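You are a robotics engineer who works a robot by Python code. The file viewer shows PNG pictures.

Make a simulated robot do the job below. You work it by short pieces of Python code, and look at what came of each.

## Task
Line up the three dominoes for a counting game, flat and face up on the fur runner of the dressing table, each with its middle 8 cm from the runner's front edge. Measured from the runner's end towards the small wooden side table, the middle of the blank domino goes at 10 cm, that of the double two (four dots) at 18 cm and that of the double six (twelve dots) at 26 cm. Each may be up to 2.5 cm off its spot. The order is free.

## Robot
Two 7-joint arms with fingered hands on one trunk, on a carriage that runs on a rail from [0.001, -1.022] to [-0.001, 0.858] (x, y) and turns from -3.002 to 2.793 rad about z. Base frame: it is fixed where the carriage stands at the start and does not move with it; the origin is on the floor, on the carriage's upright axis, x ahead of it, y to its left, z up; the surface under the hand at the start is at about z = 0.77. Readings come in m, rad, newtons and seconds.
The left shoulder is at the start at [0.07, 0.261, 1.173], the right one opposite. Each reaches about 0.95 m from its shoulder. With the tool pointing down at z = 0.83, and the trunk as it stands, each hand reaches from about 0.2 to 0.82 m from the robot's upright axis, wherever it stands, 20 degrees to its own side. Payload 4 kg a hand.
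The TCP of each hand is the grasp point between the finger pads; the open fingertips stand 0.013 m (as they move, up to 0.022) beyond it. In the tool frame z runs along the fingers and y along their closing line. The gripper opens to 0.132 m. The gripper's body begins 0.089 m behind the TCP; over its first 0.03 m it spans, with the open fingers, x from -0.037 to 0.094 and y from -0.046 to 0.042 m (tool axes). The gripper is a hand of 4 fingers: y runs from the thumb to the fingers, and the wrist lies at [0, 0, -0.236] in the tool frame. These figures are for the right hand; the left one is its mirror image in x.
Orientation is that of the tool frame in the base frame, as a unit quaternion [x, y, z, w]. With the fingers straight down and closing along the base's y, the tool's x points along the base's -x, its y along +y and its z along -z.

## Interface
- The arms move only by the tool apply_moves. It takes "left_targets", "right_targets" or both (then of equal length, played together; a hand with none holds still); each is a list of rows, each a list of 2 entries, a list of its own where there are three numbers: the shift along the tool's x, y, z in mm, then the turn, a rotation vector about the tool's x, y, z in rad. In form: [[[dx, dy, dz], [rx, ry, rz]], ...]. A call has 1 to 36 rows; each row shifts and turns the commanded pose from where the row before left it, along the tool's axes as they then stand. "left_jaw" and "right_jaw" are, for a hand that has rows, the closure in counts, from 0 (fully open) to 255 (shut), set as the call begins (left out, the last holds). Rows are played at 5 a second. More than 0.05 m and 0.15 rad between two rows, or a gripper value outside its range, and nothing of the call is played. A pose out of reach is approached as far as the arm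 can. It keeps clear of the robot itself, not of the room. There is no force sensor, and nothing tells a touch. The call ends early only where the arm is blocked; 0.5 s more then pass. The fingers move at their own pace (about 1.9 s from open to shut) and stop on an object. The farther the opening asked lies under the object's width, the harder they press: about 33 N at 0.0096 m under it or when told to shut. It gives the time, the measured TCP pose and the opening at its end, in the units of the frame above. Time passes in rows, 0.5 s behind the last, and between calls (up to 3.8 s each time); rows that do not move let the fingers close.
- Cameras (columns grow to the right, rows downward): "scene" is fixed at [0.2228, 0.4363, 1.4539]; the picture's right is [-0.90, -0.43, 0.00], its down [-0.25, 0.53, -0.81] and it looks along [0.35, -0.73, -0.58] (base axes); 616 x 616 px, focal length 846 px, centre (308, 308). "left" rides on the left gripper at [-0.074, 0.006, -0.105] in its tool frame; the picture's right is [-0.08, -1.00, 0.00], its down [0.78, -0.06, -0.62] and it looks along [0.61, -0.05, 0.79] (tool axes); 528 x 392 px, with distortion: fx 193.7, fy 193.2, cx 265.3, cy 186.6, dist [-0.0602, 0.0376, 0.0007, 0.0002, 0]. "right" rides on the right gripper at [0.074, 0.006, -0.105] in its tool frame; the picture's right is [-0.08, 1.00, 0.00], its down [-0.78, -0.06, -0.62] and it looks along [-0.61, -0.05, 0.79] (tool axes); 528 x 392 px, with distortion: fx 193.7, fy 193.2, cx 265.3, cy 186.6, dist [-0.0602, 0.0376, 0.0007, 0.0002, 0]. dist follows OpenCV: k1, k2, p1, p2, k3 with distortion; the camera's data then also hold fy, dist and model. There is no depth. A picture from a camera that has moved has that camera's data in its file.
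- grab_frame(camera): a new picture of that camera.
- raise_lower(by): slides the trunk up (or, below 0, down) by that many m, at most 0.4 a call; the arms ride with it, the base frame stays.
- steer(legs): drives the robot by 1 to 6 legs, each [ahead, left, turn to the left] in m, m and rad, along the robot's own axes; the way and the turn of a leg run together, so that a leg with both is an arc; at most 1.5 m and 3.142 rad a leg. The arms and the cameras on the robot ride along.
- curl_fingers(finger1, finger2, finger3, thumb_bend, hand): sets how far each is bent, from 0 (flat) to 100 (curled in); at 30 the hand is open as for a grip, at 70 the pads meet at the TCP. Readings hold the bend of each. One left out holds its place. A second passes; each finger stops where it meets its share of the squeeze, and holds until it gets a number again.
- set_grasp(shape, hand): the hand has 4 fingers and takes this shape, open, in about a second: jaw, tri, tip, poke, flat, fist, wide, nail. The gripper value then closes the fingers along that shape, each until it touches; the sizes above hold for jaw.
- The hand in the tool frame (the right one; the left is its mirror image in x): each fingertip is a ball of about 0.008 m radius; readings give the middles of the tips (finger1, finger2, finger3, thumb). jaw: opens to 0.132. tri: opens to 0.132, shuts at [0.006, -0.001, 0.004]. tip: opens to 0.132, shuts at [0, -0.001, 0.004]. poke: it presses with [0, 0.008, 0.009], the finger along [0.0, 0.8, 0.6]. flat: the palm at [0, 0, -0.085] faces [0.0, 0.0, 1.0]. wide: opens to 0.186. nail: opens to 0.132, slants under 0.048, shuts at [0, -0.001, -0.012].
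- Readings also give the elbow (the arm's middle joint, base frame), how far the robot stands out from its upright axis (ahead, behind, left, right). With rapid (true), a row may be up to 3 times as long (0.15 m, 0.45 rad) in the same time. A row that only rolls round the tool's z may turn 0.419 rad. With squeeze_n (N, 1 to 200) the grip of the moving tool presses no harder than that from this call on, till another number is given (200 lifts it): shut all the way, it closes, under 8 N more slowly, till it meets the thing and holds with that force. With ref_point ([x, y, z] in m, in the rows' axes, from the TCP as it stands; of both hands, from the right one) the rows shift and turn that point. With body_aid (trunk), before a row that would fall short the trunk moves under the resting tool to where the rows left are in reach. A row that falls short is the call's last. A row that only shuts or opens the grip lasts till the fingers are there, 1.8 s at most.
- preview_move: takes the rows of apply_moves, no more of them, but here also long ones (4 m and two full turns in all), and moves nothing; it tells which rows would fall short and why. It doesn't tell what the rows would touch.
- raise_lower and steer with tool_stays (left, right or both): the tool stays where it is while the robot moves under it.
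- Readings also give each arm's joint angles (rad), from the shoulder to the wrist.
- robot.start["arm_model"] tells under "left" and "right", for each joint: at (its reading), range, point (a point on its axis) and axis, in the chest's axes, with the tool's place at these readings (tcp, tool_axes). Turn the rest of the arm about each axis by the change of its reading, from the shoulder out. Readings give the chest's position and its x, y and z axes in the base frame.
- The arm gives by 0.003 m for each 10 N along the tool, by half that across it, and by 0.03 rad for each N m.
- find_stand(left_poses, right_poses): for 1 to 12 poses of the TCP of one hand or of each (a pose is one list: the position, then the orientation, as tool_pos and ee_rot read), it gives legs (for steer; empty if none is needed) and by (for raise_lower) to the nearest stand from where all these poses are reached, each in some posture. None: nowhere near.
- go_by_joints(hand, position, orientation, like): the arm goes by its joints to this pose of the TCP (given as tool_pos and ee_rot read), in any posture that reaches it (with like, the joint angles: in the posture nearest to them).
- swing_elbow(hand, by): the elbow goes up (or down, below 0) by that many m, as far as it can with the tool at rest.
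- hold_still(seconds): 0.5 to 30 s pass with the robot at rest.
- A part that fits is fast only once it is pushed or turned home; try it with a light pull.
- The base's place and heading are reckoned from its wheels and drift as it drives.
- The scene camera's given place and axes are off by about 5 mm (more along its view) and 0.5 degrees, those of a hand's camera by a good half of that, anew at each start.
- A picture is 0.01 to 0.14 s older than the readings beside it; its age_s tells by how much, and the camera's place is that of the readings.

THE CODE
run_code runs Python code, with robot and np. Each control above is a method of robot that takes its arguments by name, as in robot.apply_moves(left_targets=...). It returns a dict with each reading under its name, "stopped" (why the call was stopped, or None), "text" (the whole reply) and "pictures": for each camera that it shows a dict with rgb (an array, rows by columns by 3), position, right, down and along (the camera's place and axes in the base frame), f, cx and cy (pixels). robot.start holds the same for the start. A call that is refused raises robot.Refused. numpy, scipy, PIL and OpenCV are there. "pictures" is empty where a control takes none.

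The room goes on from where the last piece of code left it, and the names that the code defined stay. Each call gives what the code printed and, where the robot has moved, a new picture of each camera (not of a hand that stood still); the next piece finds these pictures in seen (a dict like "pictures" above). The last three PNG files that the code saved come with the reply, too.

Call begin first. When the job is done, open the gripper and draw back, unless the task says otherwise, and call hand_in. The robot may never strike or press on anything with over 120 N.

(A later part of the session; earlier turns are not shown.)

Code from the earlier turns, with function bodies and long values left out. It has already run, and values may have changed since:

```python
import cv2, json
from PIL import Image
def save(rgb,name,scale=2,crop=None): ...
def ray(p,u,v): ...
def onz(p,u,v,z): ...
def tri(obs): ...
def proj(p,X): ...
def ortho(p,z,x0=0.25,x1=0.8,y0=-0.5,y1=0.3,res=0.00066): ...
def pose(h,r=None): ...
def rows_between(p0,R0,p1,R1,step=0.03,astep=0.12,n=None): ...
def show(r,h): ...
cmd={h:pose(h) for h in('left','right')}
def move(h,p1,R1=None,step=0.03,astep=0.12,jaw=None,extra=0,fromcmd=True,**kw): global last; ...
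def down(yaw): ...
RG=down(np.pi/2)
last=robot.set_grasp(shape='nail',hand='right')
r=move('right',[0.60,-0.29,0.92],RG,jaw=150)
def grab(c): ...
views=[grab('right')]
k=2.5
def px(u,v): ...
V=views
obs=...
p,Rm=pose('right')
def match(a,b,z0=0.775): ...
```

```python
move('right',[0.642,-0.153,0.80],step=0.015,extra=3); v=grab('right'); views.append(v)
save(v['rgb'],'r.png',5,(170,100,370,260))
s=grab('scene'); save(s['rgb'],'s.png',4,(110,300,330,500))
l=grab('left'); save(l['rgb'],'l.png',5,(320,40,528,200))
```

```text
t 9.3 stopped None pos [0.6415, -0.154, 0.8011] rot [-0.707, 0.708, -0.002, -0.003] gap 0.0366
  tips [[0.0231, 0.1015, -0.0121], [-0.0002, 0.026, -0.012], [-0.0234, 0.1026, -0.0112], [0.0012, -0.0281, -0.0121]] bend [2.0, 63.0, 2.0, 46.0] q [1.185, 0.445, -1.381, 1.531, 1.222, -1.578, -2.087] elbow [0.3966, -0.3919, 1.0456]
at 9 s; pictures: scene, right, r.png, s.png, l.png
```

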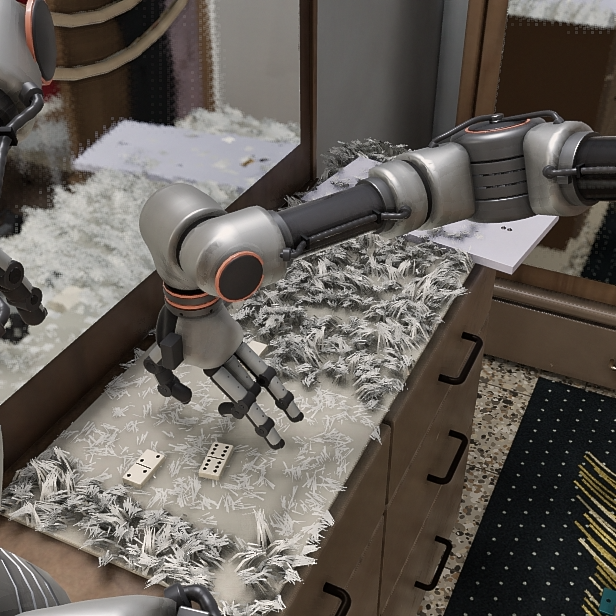

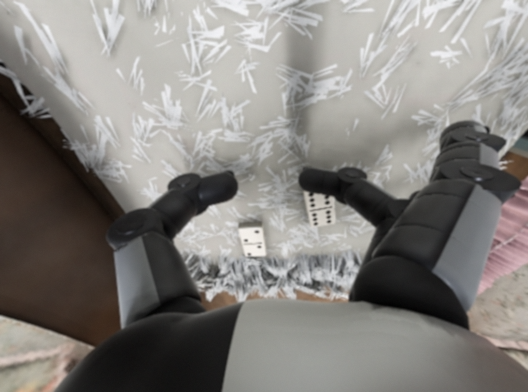

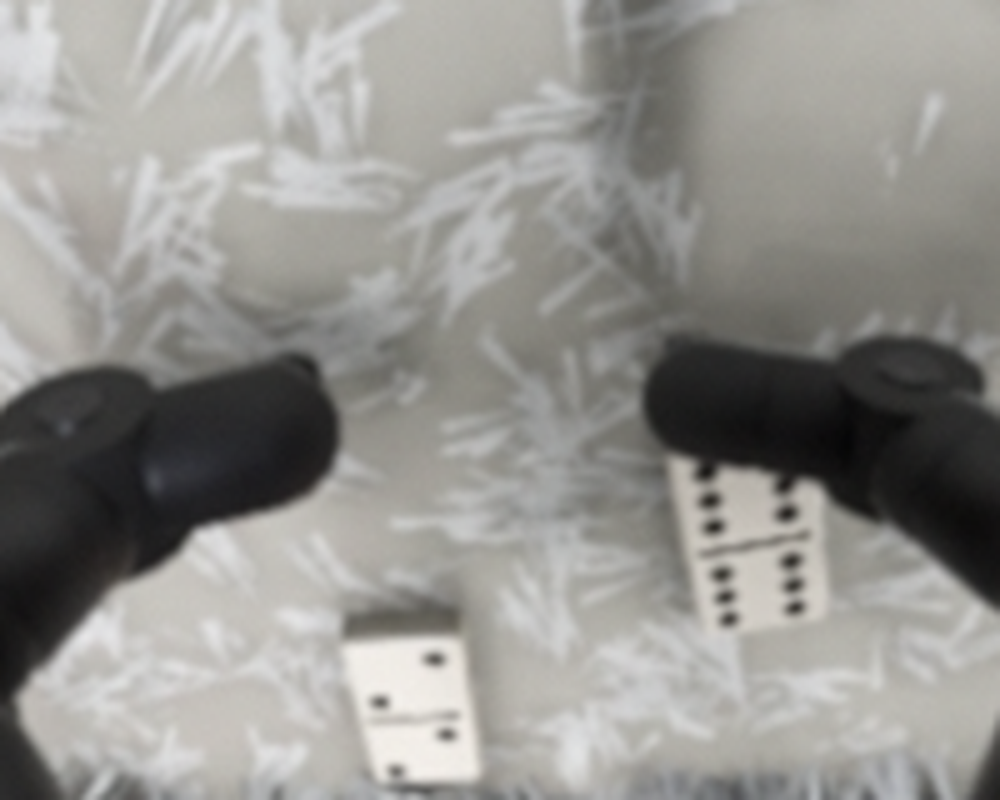

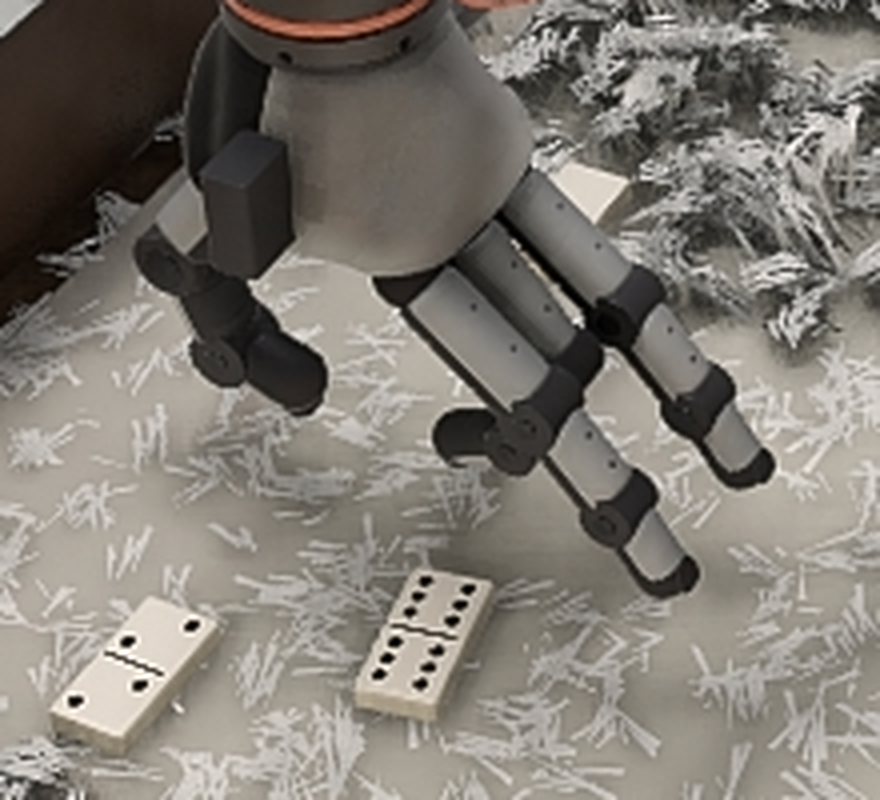

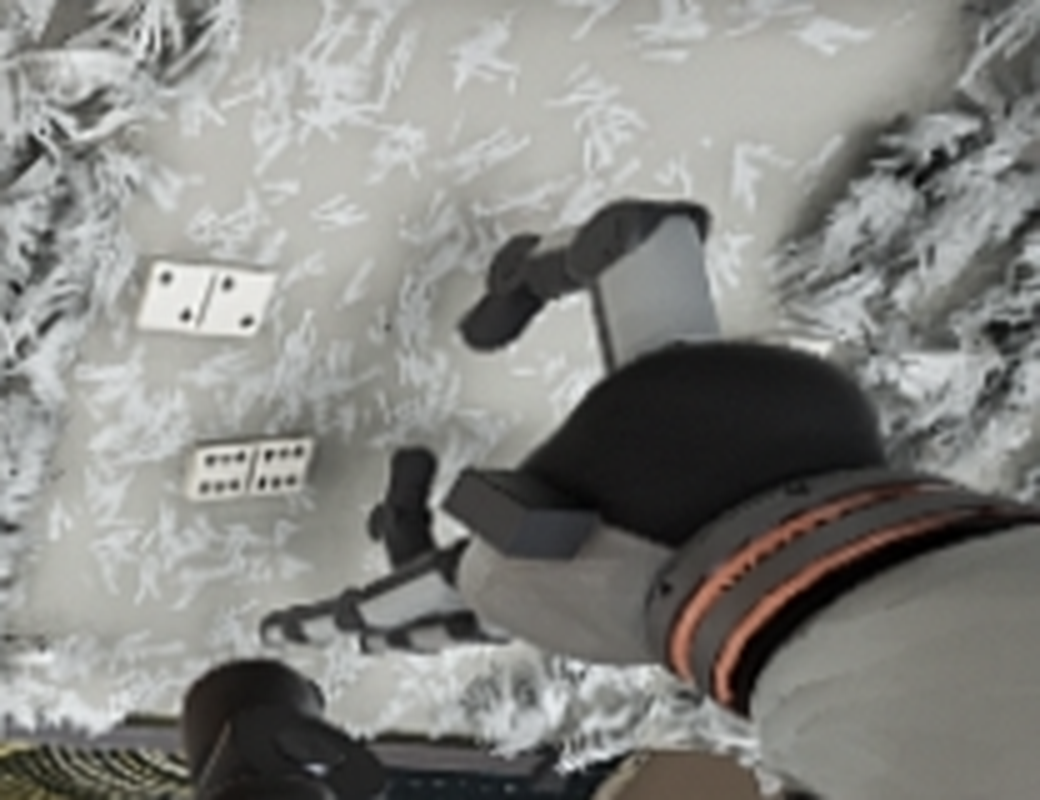

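```python
last=robot.hold_still(seconds=1.5)
v2=grab('right');s2=grab('scene');l2=grab('left')
def cp(u,v,k,c): return ((u+0.5)/k-0.5+c[0],(v+0.5)/k-0.5+c[1])
print('six',tri([(v,*cp(754,546,5,(170,100))),(s,*cp(425,632,4,(110,300))),(l,*cp(253,469,5,(320,40)))]))
print('two',tri([(v,*cp(415,718,5,(170,100))),(s,*cp(134,663,4,(110,300))),(l,*cp(207,300,5,(320,40)))]))
kw=dict(x0=0.53,x1=0.71,y0=-0.2,y1=-0.02,res=0.0004)
Image.fromarray(np.hstack([ortho(p,0.782,**kw) for p in (v2,s2,l2)])).save('o.png')
print(np.abs(s2['rgb'].astype(int)-s['rgb'])[430:490,190:240].mean())
```

```text
six (array([ 0.5944, -0.1074,  0.7857]), [0.003, 0.0032, 0.0006])
two (array([ 0.6585, -0.0638,  0.7864]), [0.0032, 0.0028, 0.0018])
0.993
at 11 s; pictures: scene, o.png
```

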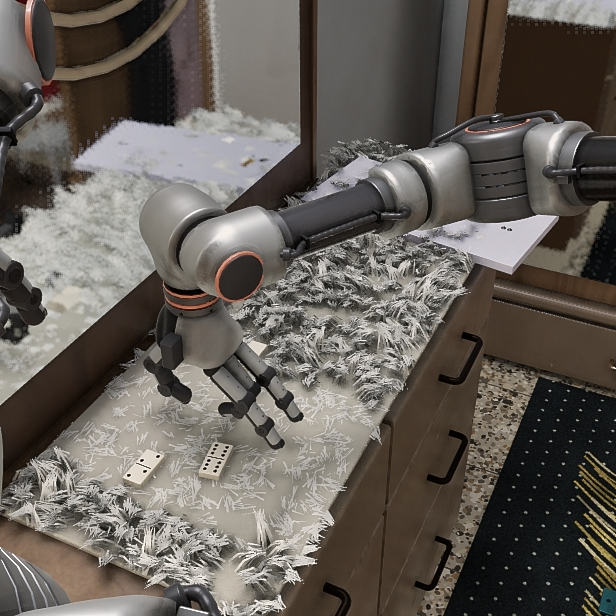

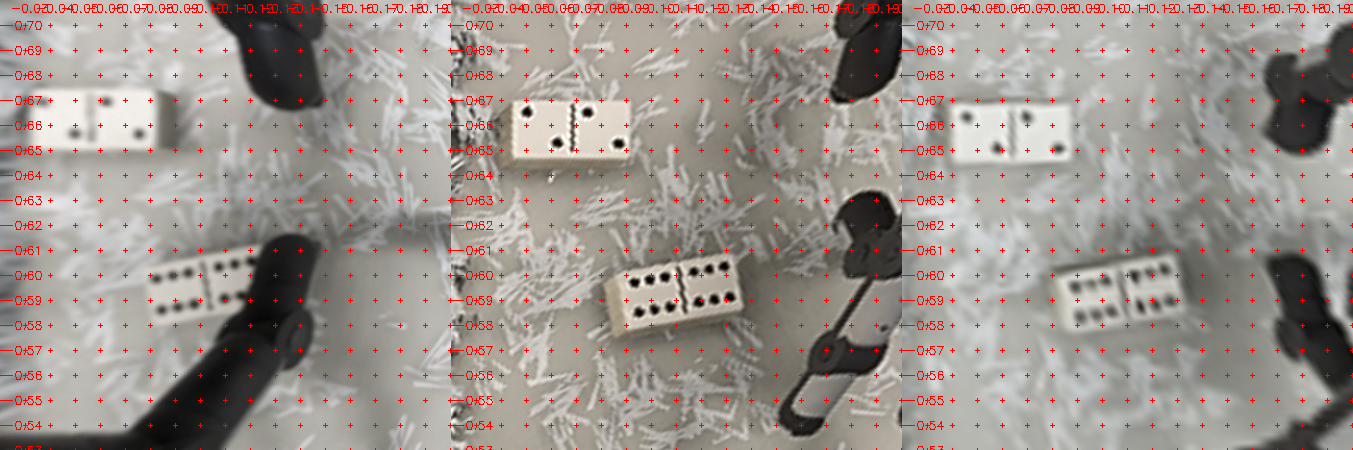

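```python
move('right',[0.642,-0.153,0.825],step=0.015)
R6=down(np.pi/2+np.radians(9))
move('right',[0.596,-0.108,0.825],R6,step=0.02)
move('right',[0.596,-0.108,0.797],R6,step=0.01,extra=3)
def look(c,z=0.785,half=0.06):
    global v,s,l
    v=grab('right');s=grab('scene');l=grab('left')
    save(v['rgb'],'r.png',5,(170,100,370,260))
    u=proj(s,[c[0],c[1],z])[0].astype(int); save(s['rgb'],'s.png',5,(u[0]-90,u[1]-90,u[0]+90,u[1]+60))
    u=proj(l,[c[0],c[1],z])[0].astype(int); save(l['rgb'],'l.png',7,(u[0]-60,u[1]-50,u[0]+60,u[1]+50))
look([0.596,-0.108])
```

```text
t 11.7 stopped None pos [0.641, -0.1544, 0.8231] rot [-0.707, 0.708, -0.003, -0.003] gap 0.0366
  tips [[0.0231, 0.1015, -0.0121], [-0.0002, 0.026, -0.012], [-0.0234, 0.1026, -0.0112], [0.0012, -0.0281, -0.0121]] bend [2.0, 63.0, 2.0, 46.0] q [1.213, 0.452, -1.361, 1.557, 1.246, -1.616, -2.075] elbow [0.3993, -0.3981, 1.0549]
t 13.0 stopped None pos [0.5959, -0.1079, 0.823] rot [0.761, -0.648, 0.0, 0.002] gap 0.0366
  tips [[0.0231, 0.1015, -0.0121], [-0.0002, 0.026, -0.012], [-0.0234, 0.1026, -0.0112], [0.0012, -0.0281, -0.0121]] bend [2.0, 63.0, 2.0, 46.0] q [1.196, 0.431, -1.386, 1.71, 1.237, -1.642, -2.063] elbow [0.3989, -0.3867, 1.0488]
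t 14.2 stopped None pos [0.5944, -0.1093, 0.7967] rot [0.761, -0.648, 0.0, 0.003] gap 0.0366
  tips [[0.0231, 0.1015, -0.0121], [-0.0002, 0.026, -0.012], [-0.0234, 0.1026, -0.0112], [0.0012, -0.0281, -0.0121]] bend [2.0, 63.0, 2.0, 46.0] q [1.159, 0.428, -1.408, 1.684, 1.199, -1.602, -2.079] elbow [0.3964, -0.3876, 1.0334]
at 14 s; pictures: scene, right, r.png, s.png, l.png
```

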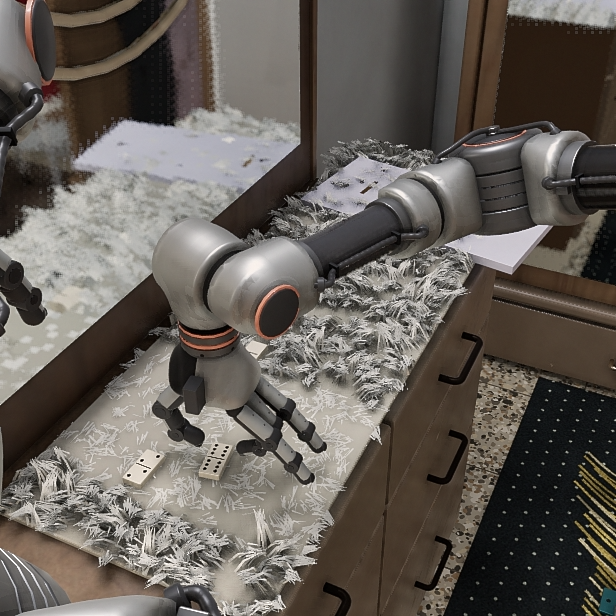

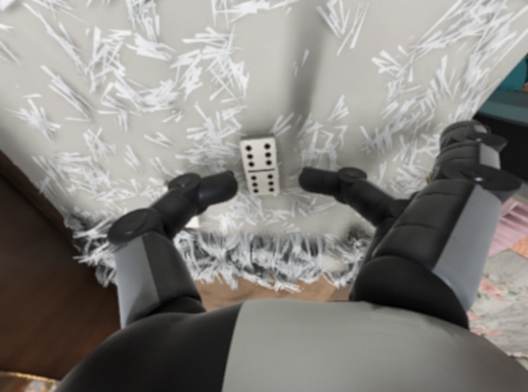

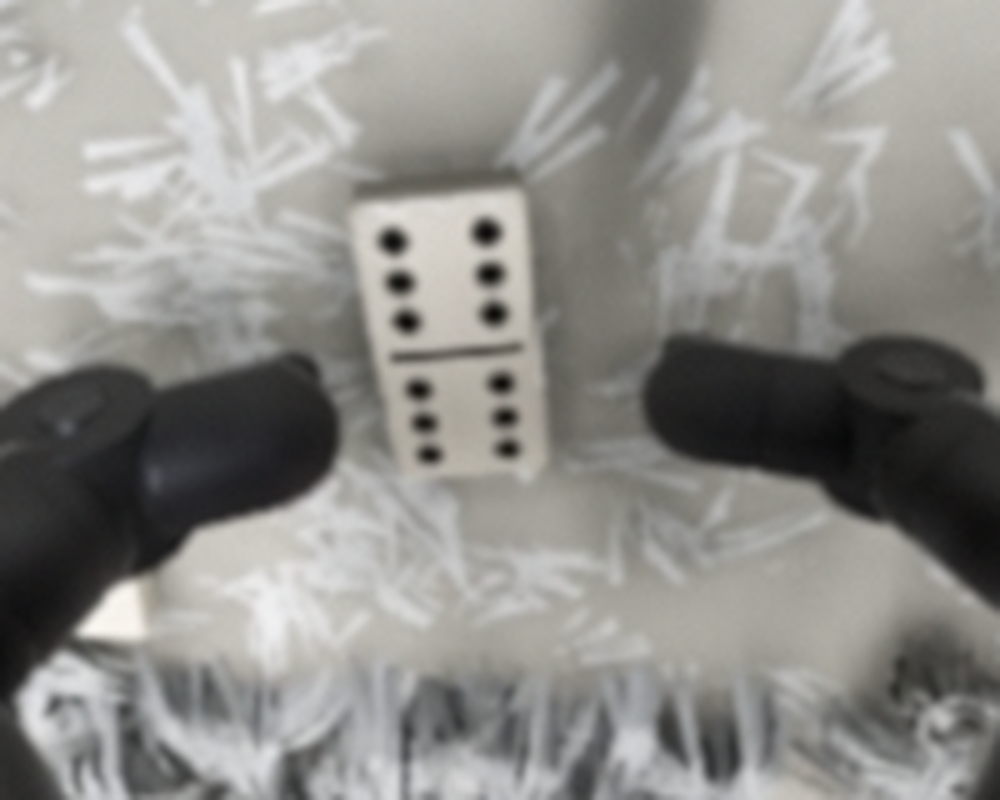

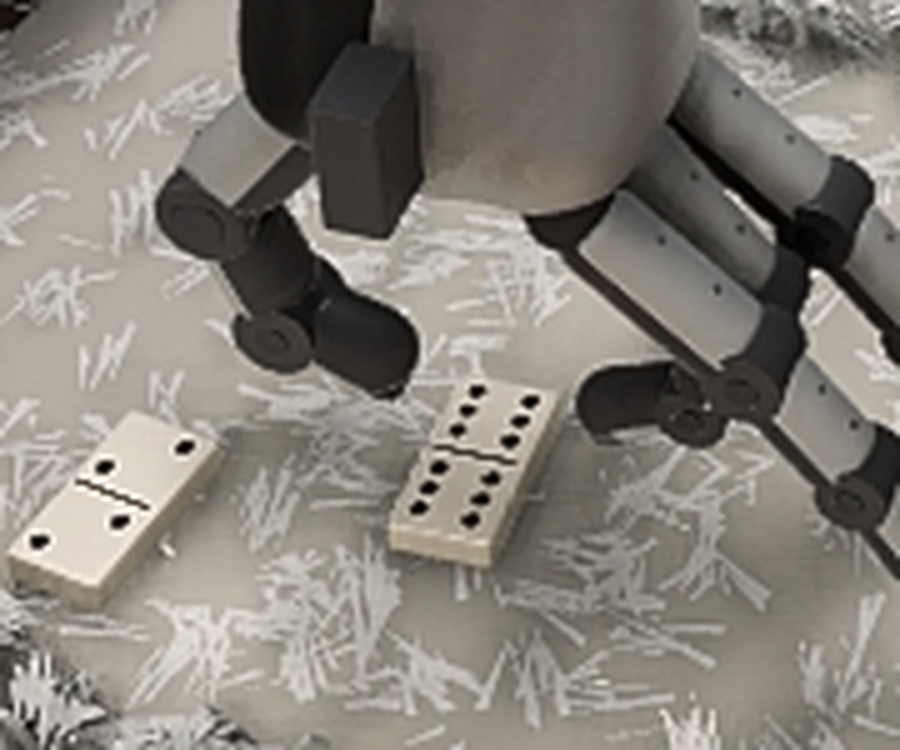

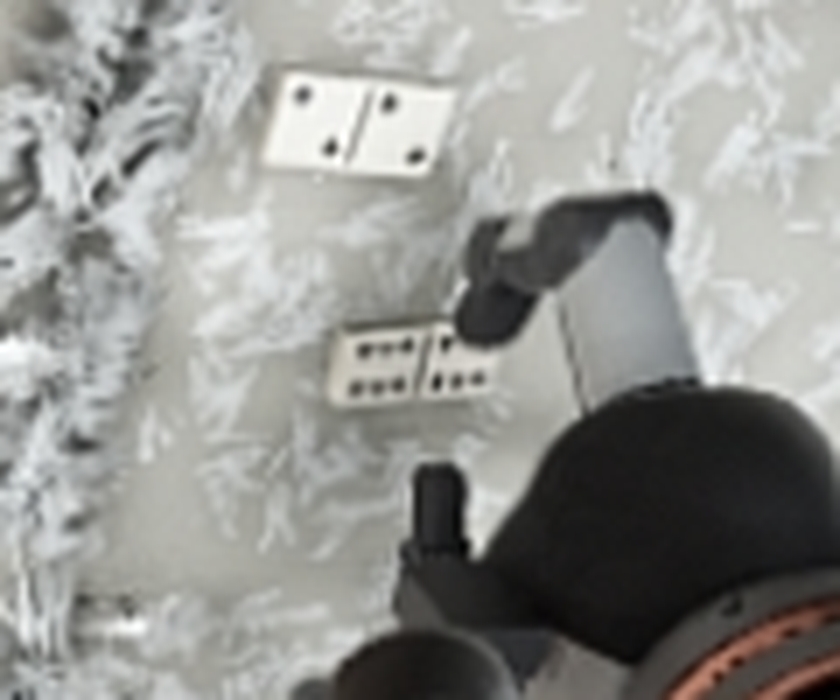

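```python
c=[0.596,-0.108,0.785]
us=proj(s,c)[0].astype(int);ul=proj(l,c)[0].astype(int)
def T3(a,b,cc):
    o=[]
    if a:o.append((v,*cp(*a,5,(170,100))))
    if b:o.append((s,*cp(*b,5,(us[0]-90,us[1]-90))))
    if cc:o.append((l,*cp(*cc,7,(ul[0]-60,ul[1]-50))))
    return tri(o)
print('thumb',T3((275,415),(385,360),(487,318)))
print('finger',T3((708,395),(608,400),(440,490)))
print('six',T3((457,352),(475,455),(423,365)))
p,Rm=pose('right')
for t in last['right_fingertips']: print(p+Rm.apply(t))
print('six from right cam',[onz(v,*cp(457,352,5,(170,100)),z) for z in (0.782,0.785,0.788)])
for z in (0.78,0.783,0.786,0.789):
    cs=np.array([onz(v,*cp(*q,5,(170,100)),z) for q in [(350,203),(524,188),(548,470),(402,476)]]);print(z,cs.mean(0),np.linalg.norm(cs-np.roll(cs,1,0),axis=1))
d=(cs[0]+cs[1]-cs[2]-cs[3]);print(np.degrees(np.arctan2(d[0],-d[1])))
```

```text
thumb (array([ 0.6169, -0.1092,  0.8043]), [0.0045, 0.0032, 0.002])
finger (array([ 0.5646, -0.1168,  0.8056]), [0.003, 0.0022, 0.0018])
six (array([ 0.5948, -0.108 ,  0.7852]), [0.0038, 0.0029, 0.0016])
[ 0.4979 -0.1482  0.8094]
[ 0.5687 -0.1132  0.8088]
[ 0.4894 -0.1025  0.8083]
[ 0.6224 -0.106   0.8087]
six from right cam [array([ 0.5984, -0.1053,  0.782 ]), array([ 0.5985, -0.1072,  0.785 ]), array([ 0.5986, -0.1092,  0.788 ])]
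0.78 [ 0.5983 -0.1047  0.78  ] [0.0489 0.0237 0.0498 0.0242]
0.783 [ 0.5984 -0.1066  0.783 ] [0.0477 0.0231 0.0486 0.0236]
0.786 [ 0.5985 -0.1085  0.786 ] [0.0465 0.0225 0.0474 0.023 ]
0.789 [ 0.5986 -0.1105  0.789 ] [0.0453 0.0219 0.0462 0.0225]
10.5721414741891
at 14 s; pictures: none, as the robot has not moved
```

```python
R6=down(np.pi/2+np.radians(10))
move('right',[0.600,-0.1045,0.795],R6,extra=1)
for z in (0.786,0.782,0.779):
    move('right',[0.600,-0.1045,z],step=0.005,extra=1)
look([0.596,-0.108])
```

```text
t 14.7 stopped None pos [0.5994, -0.1062, 0.7942] rot [0.766, -0.642, 0.0, 0.004] gap 0.0366
  tips [[0.0231, 0.1015, -0.0121], [-0.0002, 0.026, -0.012], [-0.0234, 0.1026, -0.0112], [0.0012, -0.0281, -0.0121]] bend [2.0, 63.0, 2.0, 46.0] q [1.161, 0.414, -1.412, 1.66, 1.201, -1.595, -2.105] elbow [0.3968, -0.3845, 1.0336]
t 15.4 stopped None pos [0.5991, -0.1072, 0.7853] rot [0.766, -0.642, 0.0, 0.004] gap 0.0366
  tips [[0.0231, 0.1015, -0.0121], [-0.0002, 0.026, -0.012], [-0.0234, 0.1026, -0.0112], [0.0012, -0.0281, -0.0121]] bend [2.0, 63.0, 2.0, 46.0] q [1.15, 0.41, -1.421, 1.648, 1.189, -1.581, -2.11] elbow [0.3939, -0.383, 1.0328]
t 15.9 stopped None pos [0.5999, -0.1067, 0.7817] rot [0.766, -0.642, 0.0, 0.004] gap 0.0366
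  tips [[0.0231, 0.1015, -0.0121], [-0.0002, 0.026, -0.012], [-0.0234, 0.1026, -0.0112], [0.0012, -0.0281, -0.0121]] bend [2.0, 63.0, 2.0, 46.0] q [1.145, 0.408, -1.424, 1.644, 1.183, -1.574, -2.112] elbow [0.3931, -0.383, 1.0308]
t 16.4 stopped None pos [0.5987, -0.1076, 0.7782] rot [0.766, -0.642, 0.0, 0.003] gap 0.0366
  tips [[0.0231, 0.1015, -0.0121], [-0.0002, 0.026, -0.012], [-0.0234, 0.1026, -0.0112], [0.0012, -0.0281, -0.0121]] bend [2.0, 63.0, 2.0, 46.0] q [1.141, 0.408, -1.426, 1.639, 1.178, -1.569, -2.115] elbow [0.3939, -0.3803, 1.0283]
at 16 s; pictures: scene, right, r.png, s.png, l.png
```

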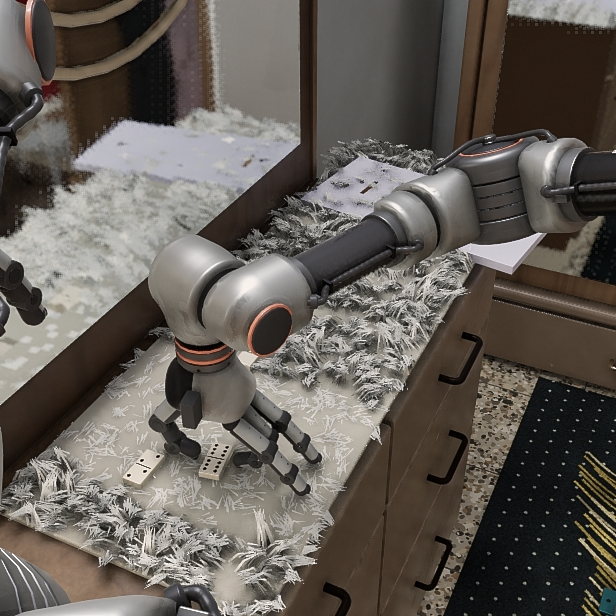

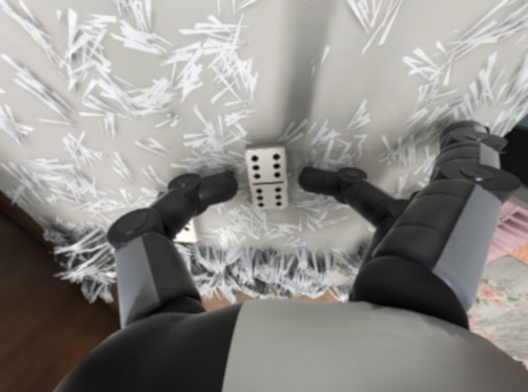

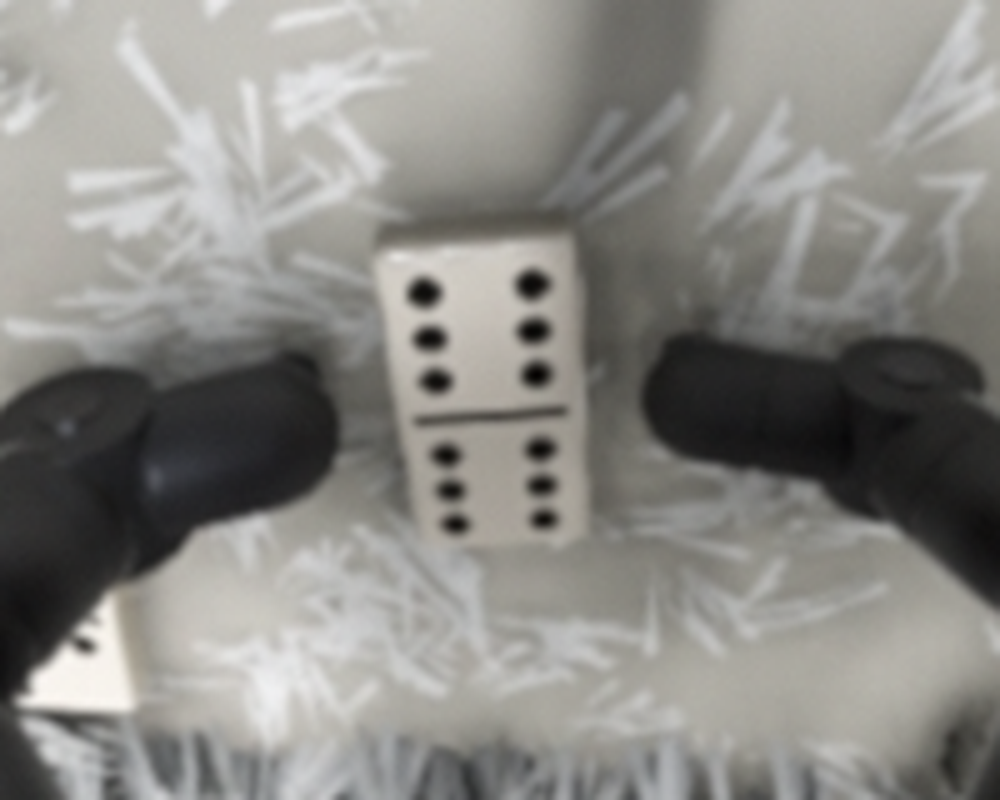

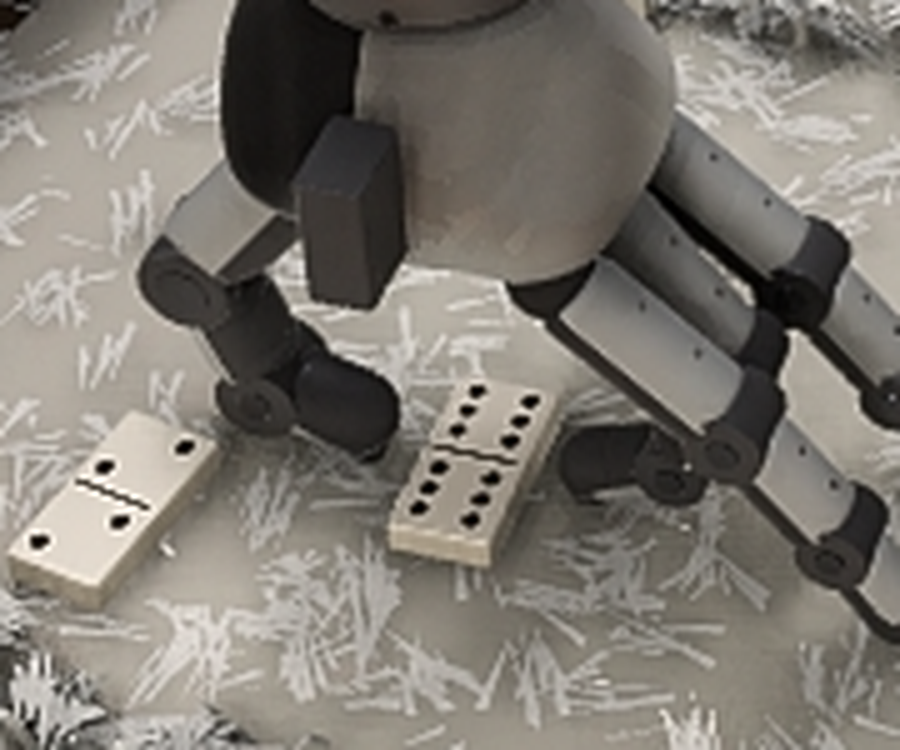

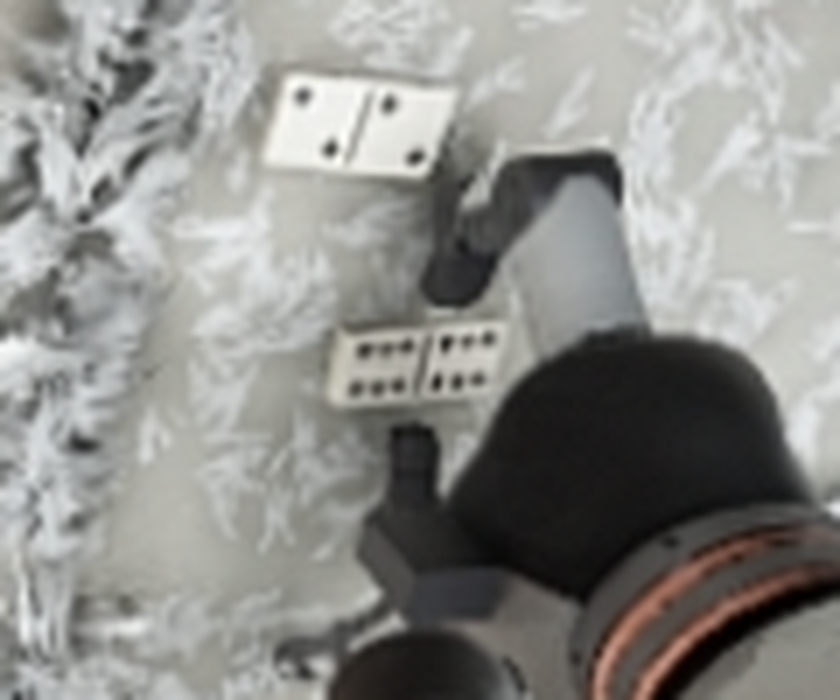

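```python
def touch(xy,zs):
    t0=np.array(last['right_fingertips'])
    for z in zs:
        r=move('right',[xy[0],xy[1],z],step=0.005,extra=1)
        dt=np.abs(np.array(r['right_fingertips'])-t0).max(); lag=r['right_tool_pos'][2]-z
        print('   z',z,'lag',round(lag,4),'dtips',round(dt,4))
        if dt>0.0008 or lag>0.0012 or r['stopped']: break
touch([0.600,-0.1045],[0.777,0.775,0.773,0.771])
look([0.596,-0.108])
```

```text
t 16.9 stopped None pos [0.5996, -0.1064, 0.7758] rot [0.766, -0.642, 0.0, 0.003] gap 0.0366
  tips [[0.0231, 0.1015, -0.0121], [-0.0002, 0.026, -0.012], [-0.0234, 0.1026, -0.0112], [0.0012, -0.0281, -0.0121]] bend [2.0, 63.0, 2.0, 46.0] q [1.14, 0.405, -1.428, 1.632, 1.176, -1.566, -2.117] elbow [0.394, -0.3793, 1.0276]
   z 0.777 lag -0.0012 dtips 0.0
t 17.4 stopped None pos [0.5993, -0.1055, 0.7747] rot [0.767, -0.642, 0.0, 0.001] gap 0.0366
  tips [[0.0231, 0.1015, -0.0121], [-0.0002, 0.026, -0.012], [-0.0234, 0.1026, -0.0112], [0.0012, -0.0281, -0.0121]] bend [2.0, 63.0, 2.0, 46.0] q [1.136, 0.407, -1.429, 1.634, 1.173, -1.564, -2.117] elbow [0.3924, -0.3815, 1.0282]
   z 0.775 lag -0.0003 dtips 0.0
t 18.2 stopped None pos [0.5995, -0.1069, 0.7733] rot [0.767, -0.642, 0.0, 0.001] gap 0.0368
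  tips [[0.0231, 0.1015, -0.0121], [-0.0002, 0.026, -0.012], [-0.0234, 0.1026, -0.0112], [0.0, -0.0271, -0.0135]] bend [2.0, 63.0, 2.0, 46.0] q [1.134, 0.405, -1.429, 1.632, 1.171, -1.562, -2.117] elbow [0.3924, -0.3815, 1.0282]
   z 0.773 lag 0.0003 dtips 0.0014
at 18 s; pictures: scene, right, r.png, s.png, l.png
```

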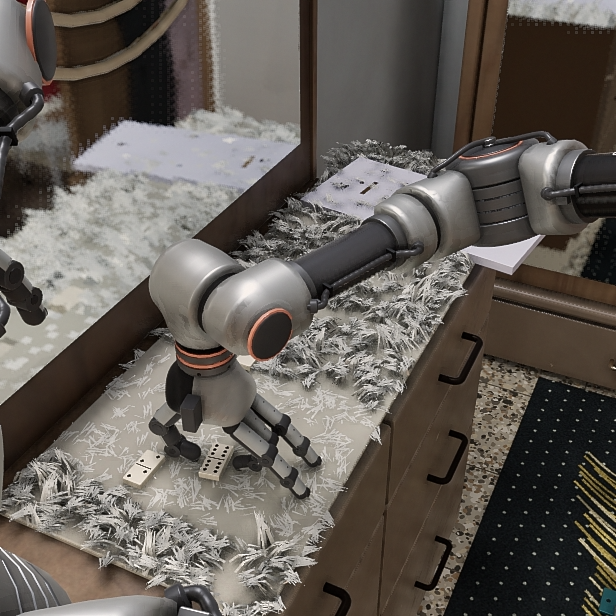

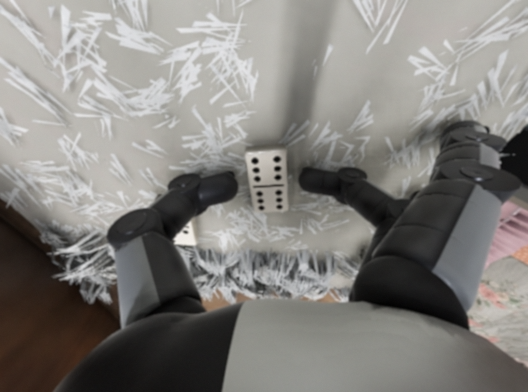

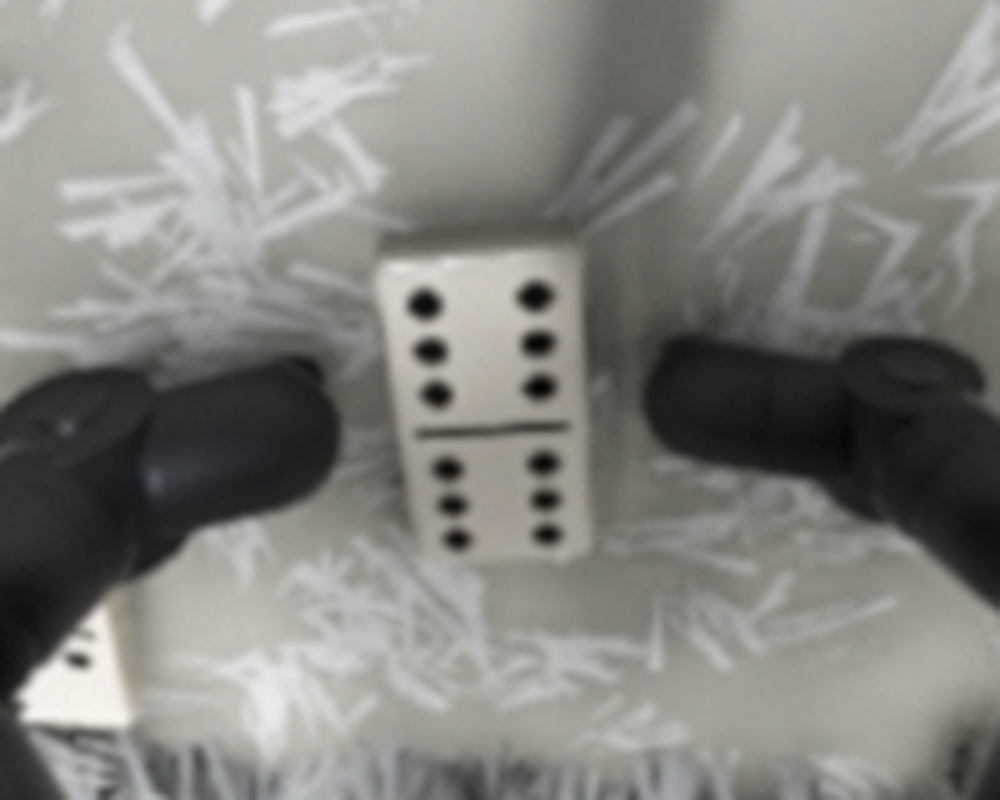

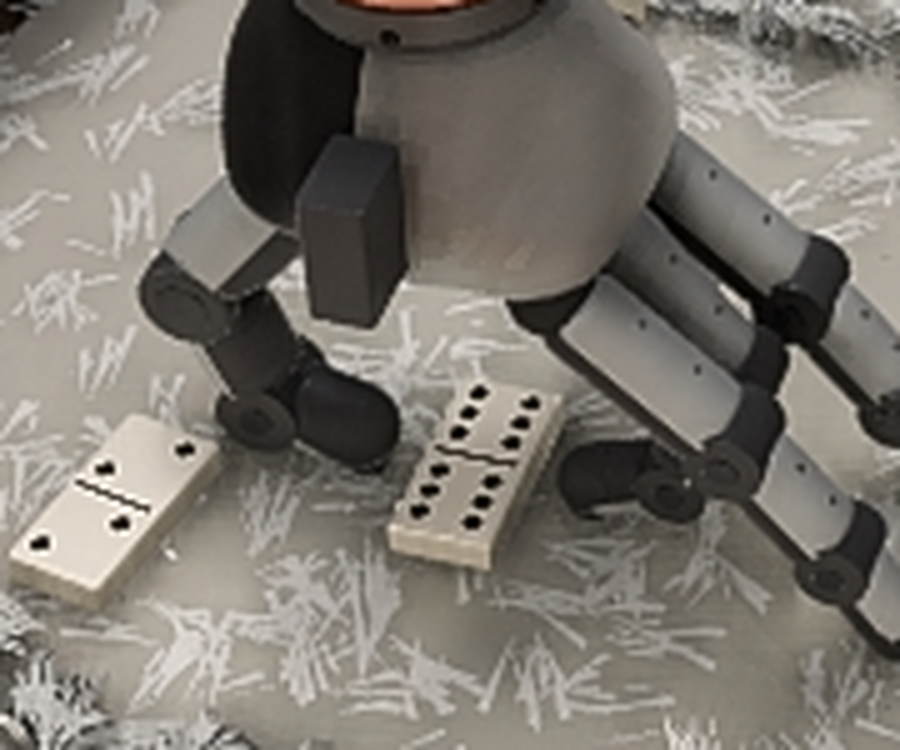

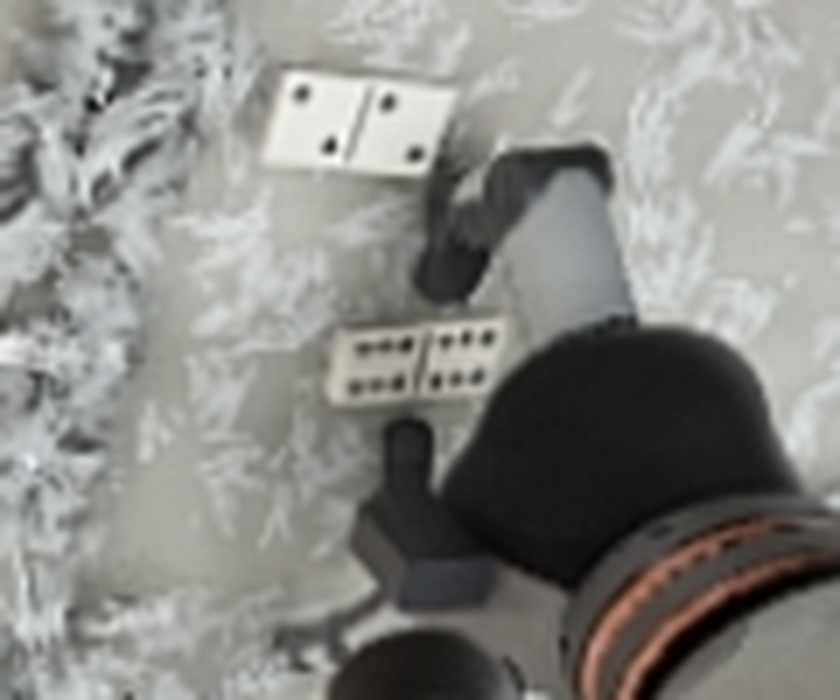

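```python
move('right',cmd['right'][0],jaw=255,squeeze_n=5,extra=5)
move('right',cmd['right'][0],extra=2)
move('right',cmd['right'][0]+[0,0,0.024],step=0.008,extra=1)
look([0.596,-0.108])
```

```text
t 19.9 stopped None pos [0.5991, -0.1064, 0.773] rot [0.766, -0.642, -0.001, 0.005] gap 0.0204
  tips [[0.0232, 0.0995, -0.0093], [-0.0003, 0.0161, -0.012], [-0.0232, 0.0986, -0.0087], [0.0002, -0.0215, -0.0126]] bend [5.0, 71.0, 5.0, 50.0] q [1.136, 0.401, -1.429, 1.625, 1.178, -1.564, -2.121] elbow [0.3943, -0.3772, 1.0272]
t 20.7 stopped None pos [0.5996, -0.1063, 0.7744] rot [0.767, -0.642, -0.004, 0.008] gap 0.0195
  tips [[0.0229, 0.0961, -0.0074], [-0.0008, 0.0165, -0.0105], [-0.0234, 0.0974, -0.0068], [-0.0001, -0.0208, -0.013]] bend [6.0, 71.0, 6.0, 51.0] q [1.138, 0.398, -1.428, 1.62, 1.187, -1.571, -2.124] elbow [0.3939, -0.3789, 1.0262]
t 21.9 stopped None pos [0.5992, -0.1061, 0.7971] rot [0.766, -0.643, 0.0, 0.002] gap 0.0194
  tips [[0.0232, 0.0912, -0.0029], [-0.0008, 0.0165, -0.0105], [-0.0226, 0.0915, -0.0039], [-0.0001, -0.0208, -0.013]] bend [11.0, 71.0, 11.0, 51.0] q [1.162, 0.414, -1.408, 1.665, 1.201, -1.6, -2.103] elbow [0.3931, -0.3818, 1.0375]
at 22 s; pictures: scene, right, r.png, s.png, l.png
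```

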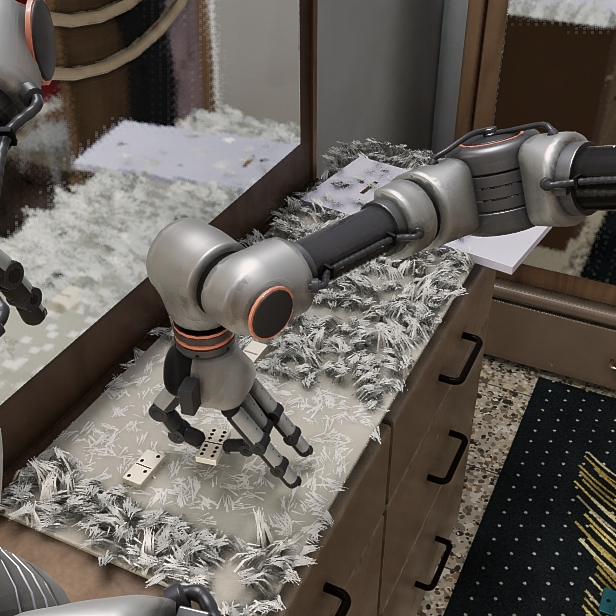

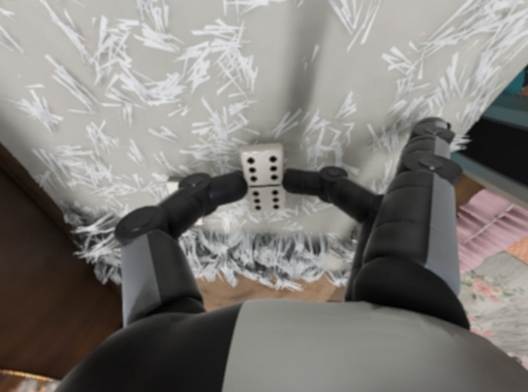

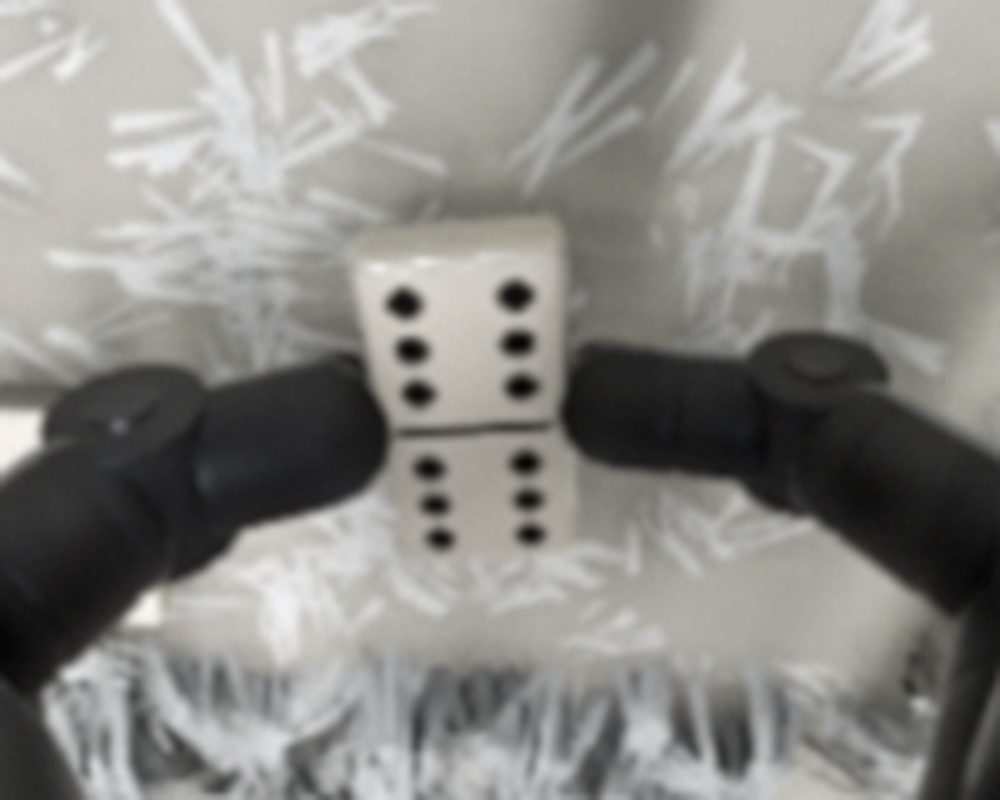

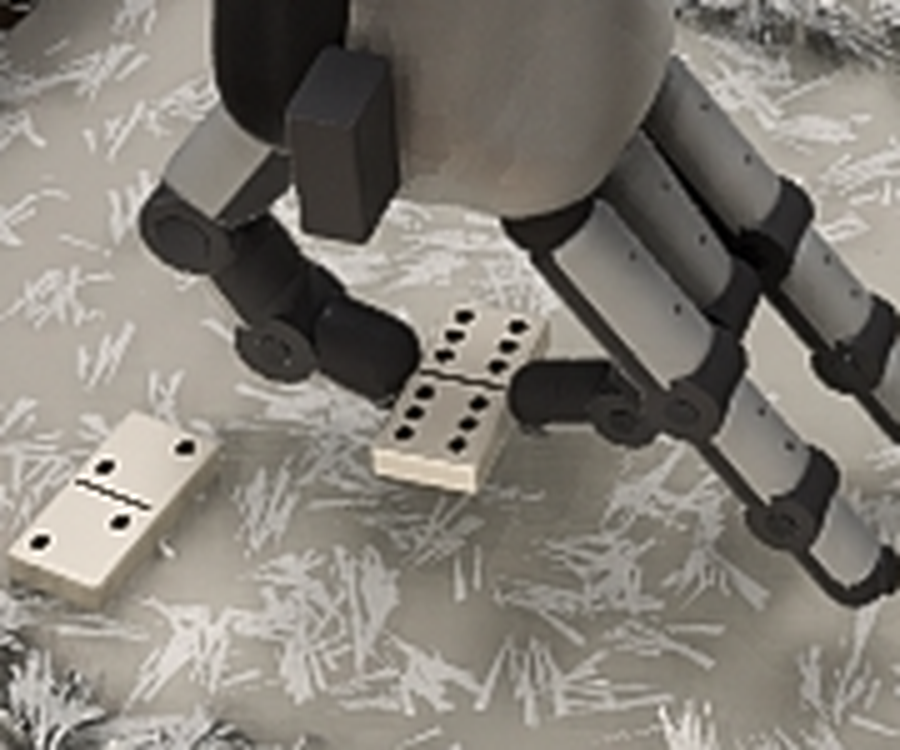

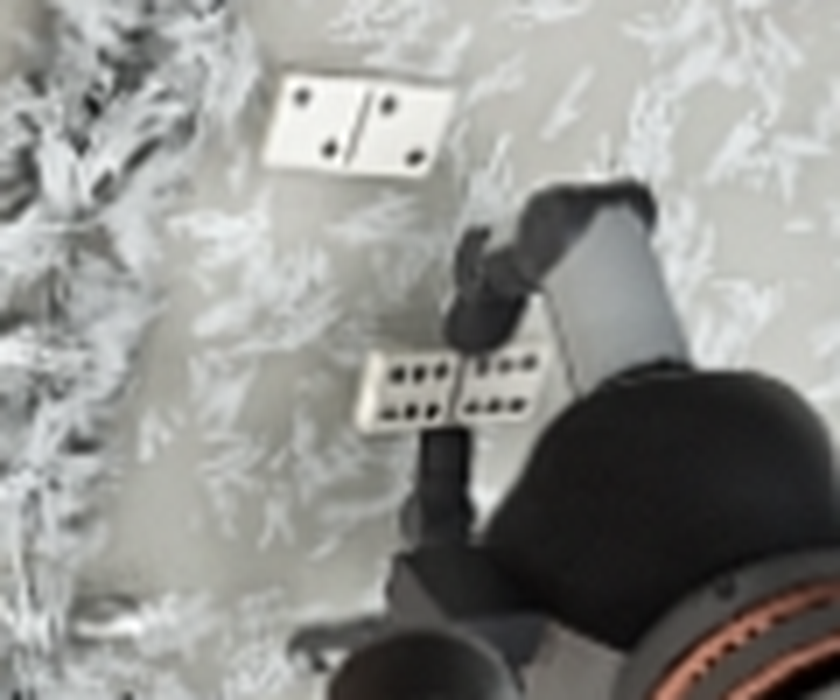

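```python
move('right',[0.541,-0.209,0.80],RG,step=0.012,astep=0.03,extra=1)
move('right',[0.541,-0.209,0.786],RG,step=0.007,extra=1)
look([0.541,-0.209])
```

```text
t 24.5 stopped None pos [0.5399, -0.2109, 0.7993] rot [0.709, -0.705, 0.003, 0.001] gap 0.0194
  tips [[0.0232, 0.0912, -0.0029], [-0.0008, 0.0165, -0.0105], [-0.0226, 0.0915, -0.0039], [-0.0001, -0.0208, -0.013]] bend [11.0, 71.0, 11.0, 51.0] q [1.096, 0.733, -1.381, 1.988, 1.192, -1.592, -1.927] elbow [0.3368, -0.4866, 1.0402]
t 25.6 stopped None pos [0.5397, -0.2108, 0.7867] rot [0.709, -0.705, 0.003, 0.002] gap 0.0194
  tips [[0.0232, 0.0912, -0.0029], [-0.0008, 0.0165, -0.0105], [-0.0226, 0.0915, -0.0039], [-0.0001, -0.0208, -0.013]] bend [11.0, 71.0, 11.0, 51.0] q [1.079, 0.726, -1.393, 1.97, 1.173, -1.574, -1.936] elbow [0.3381, -0.4823, 1.036]
at 26 s; pictures: scene, right, r.png, s.png, l.png
```

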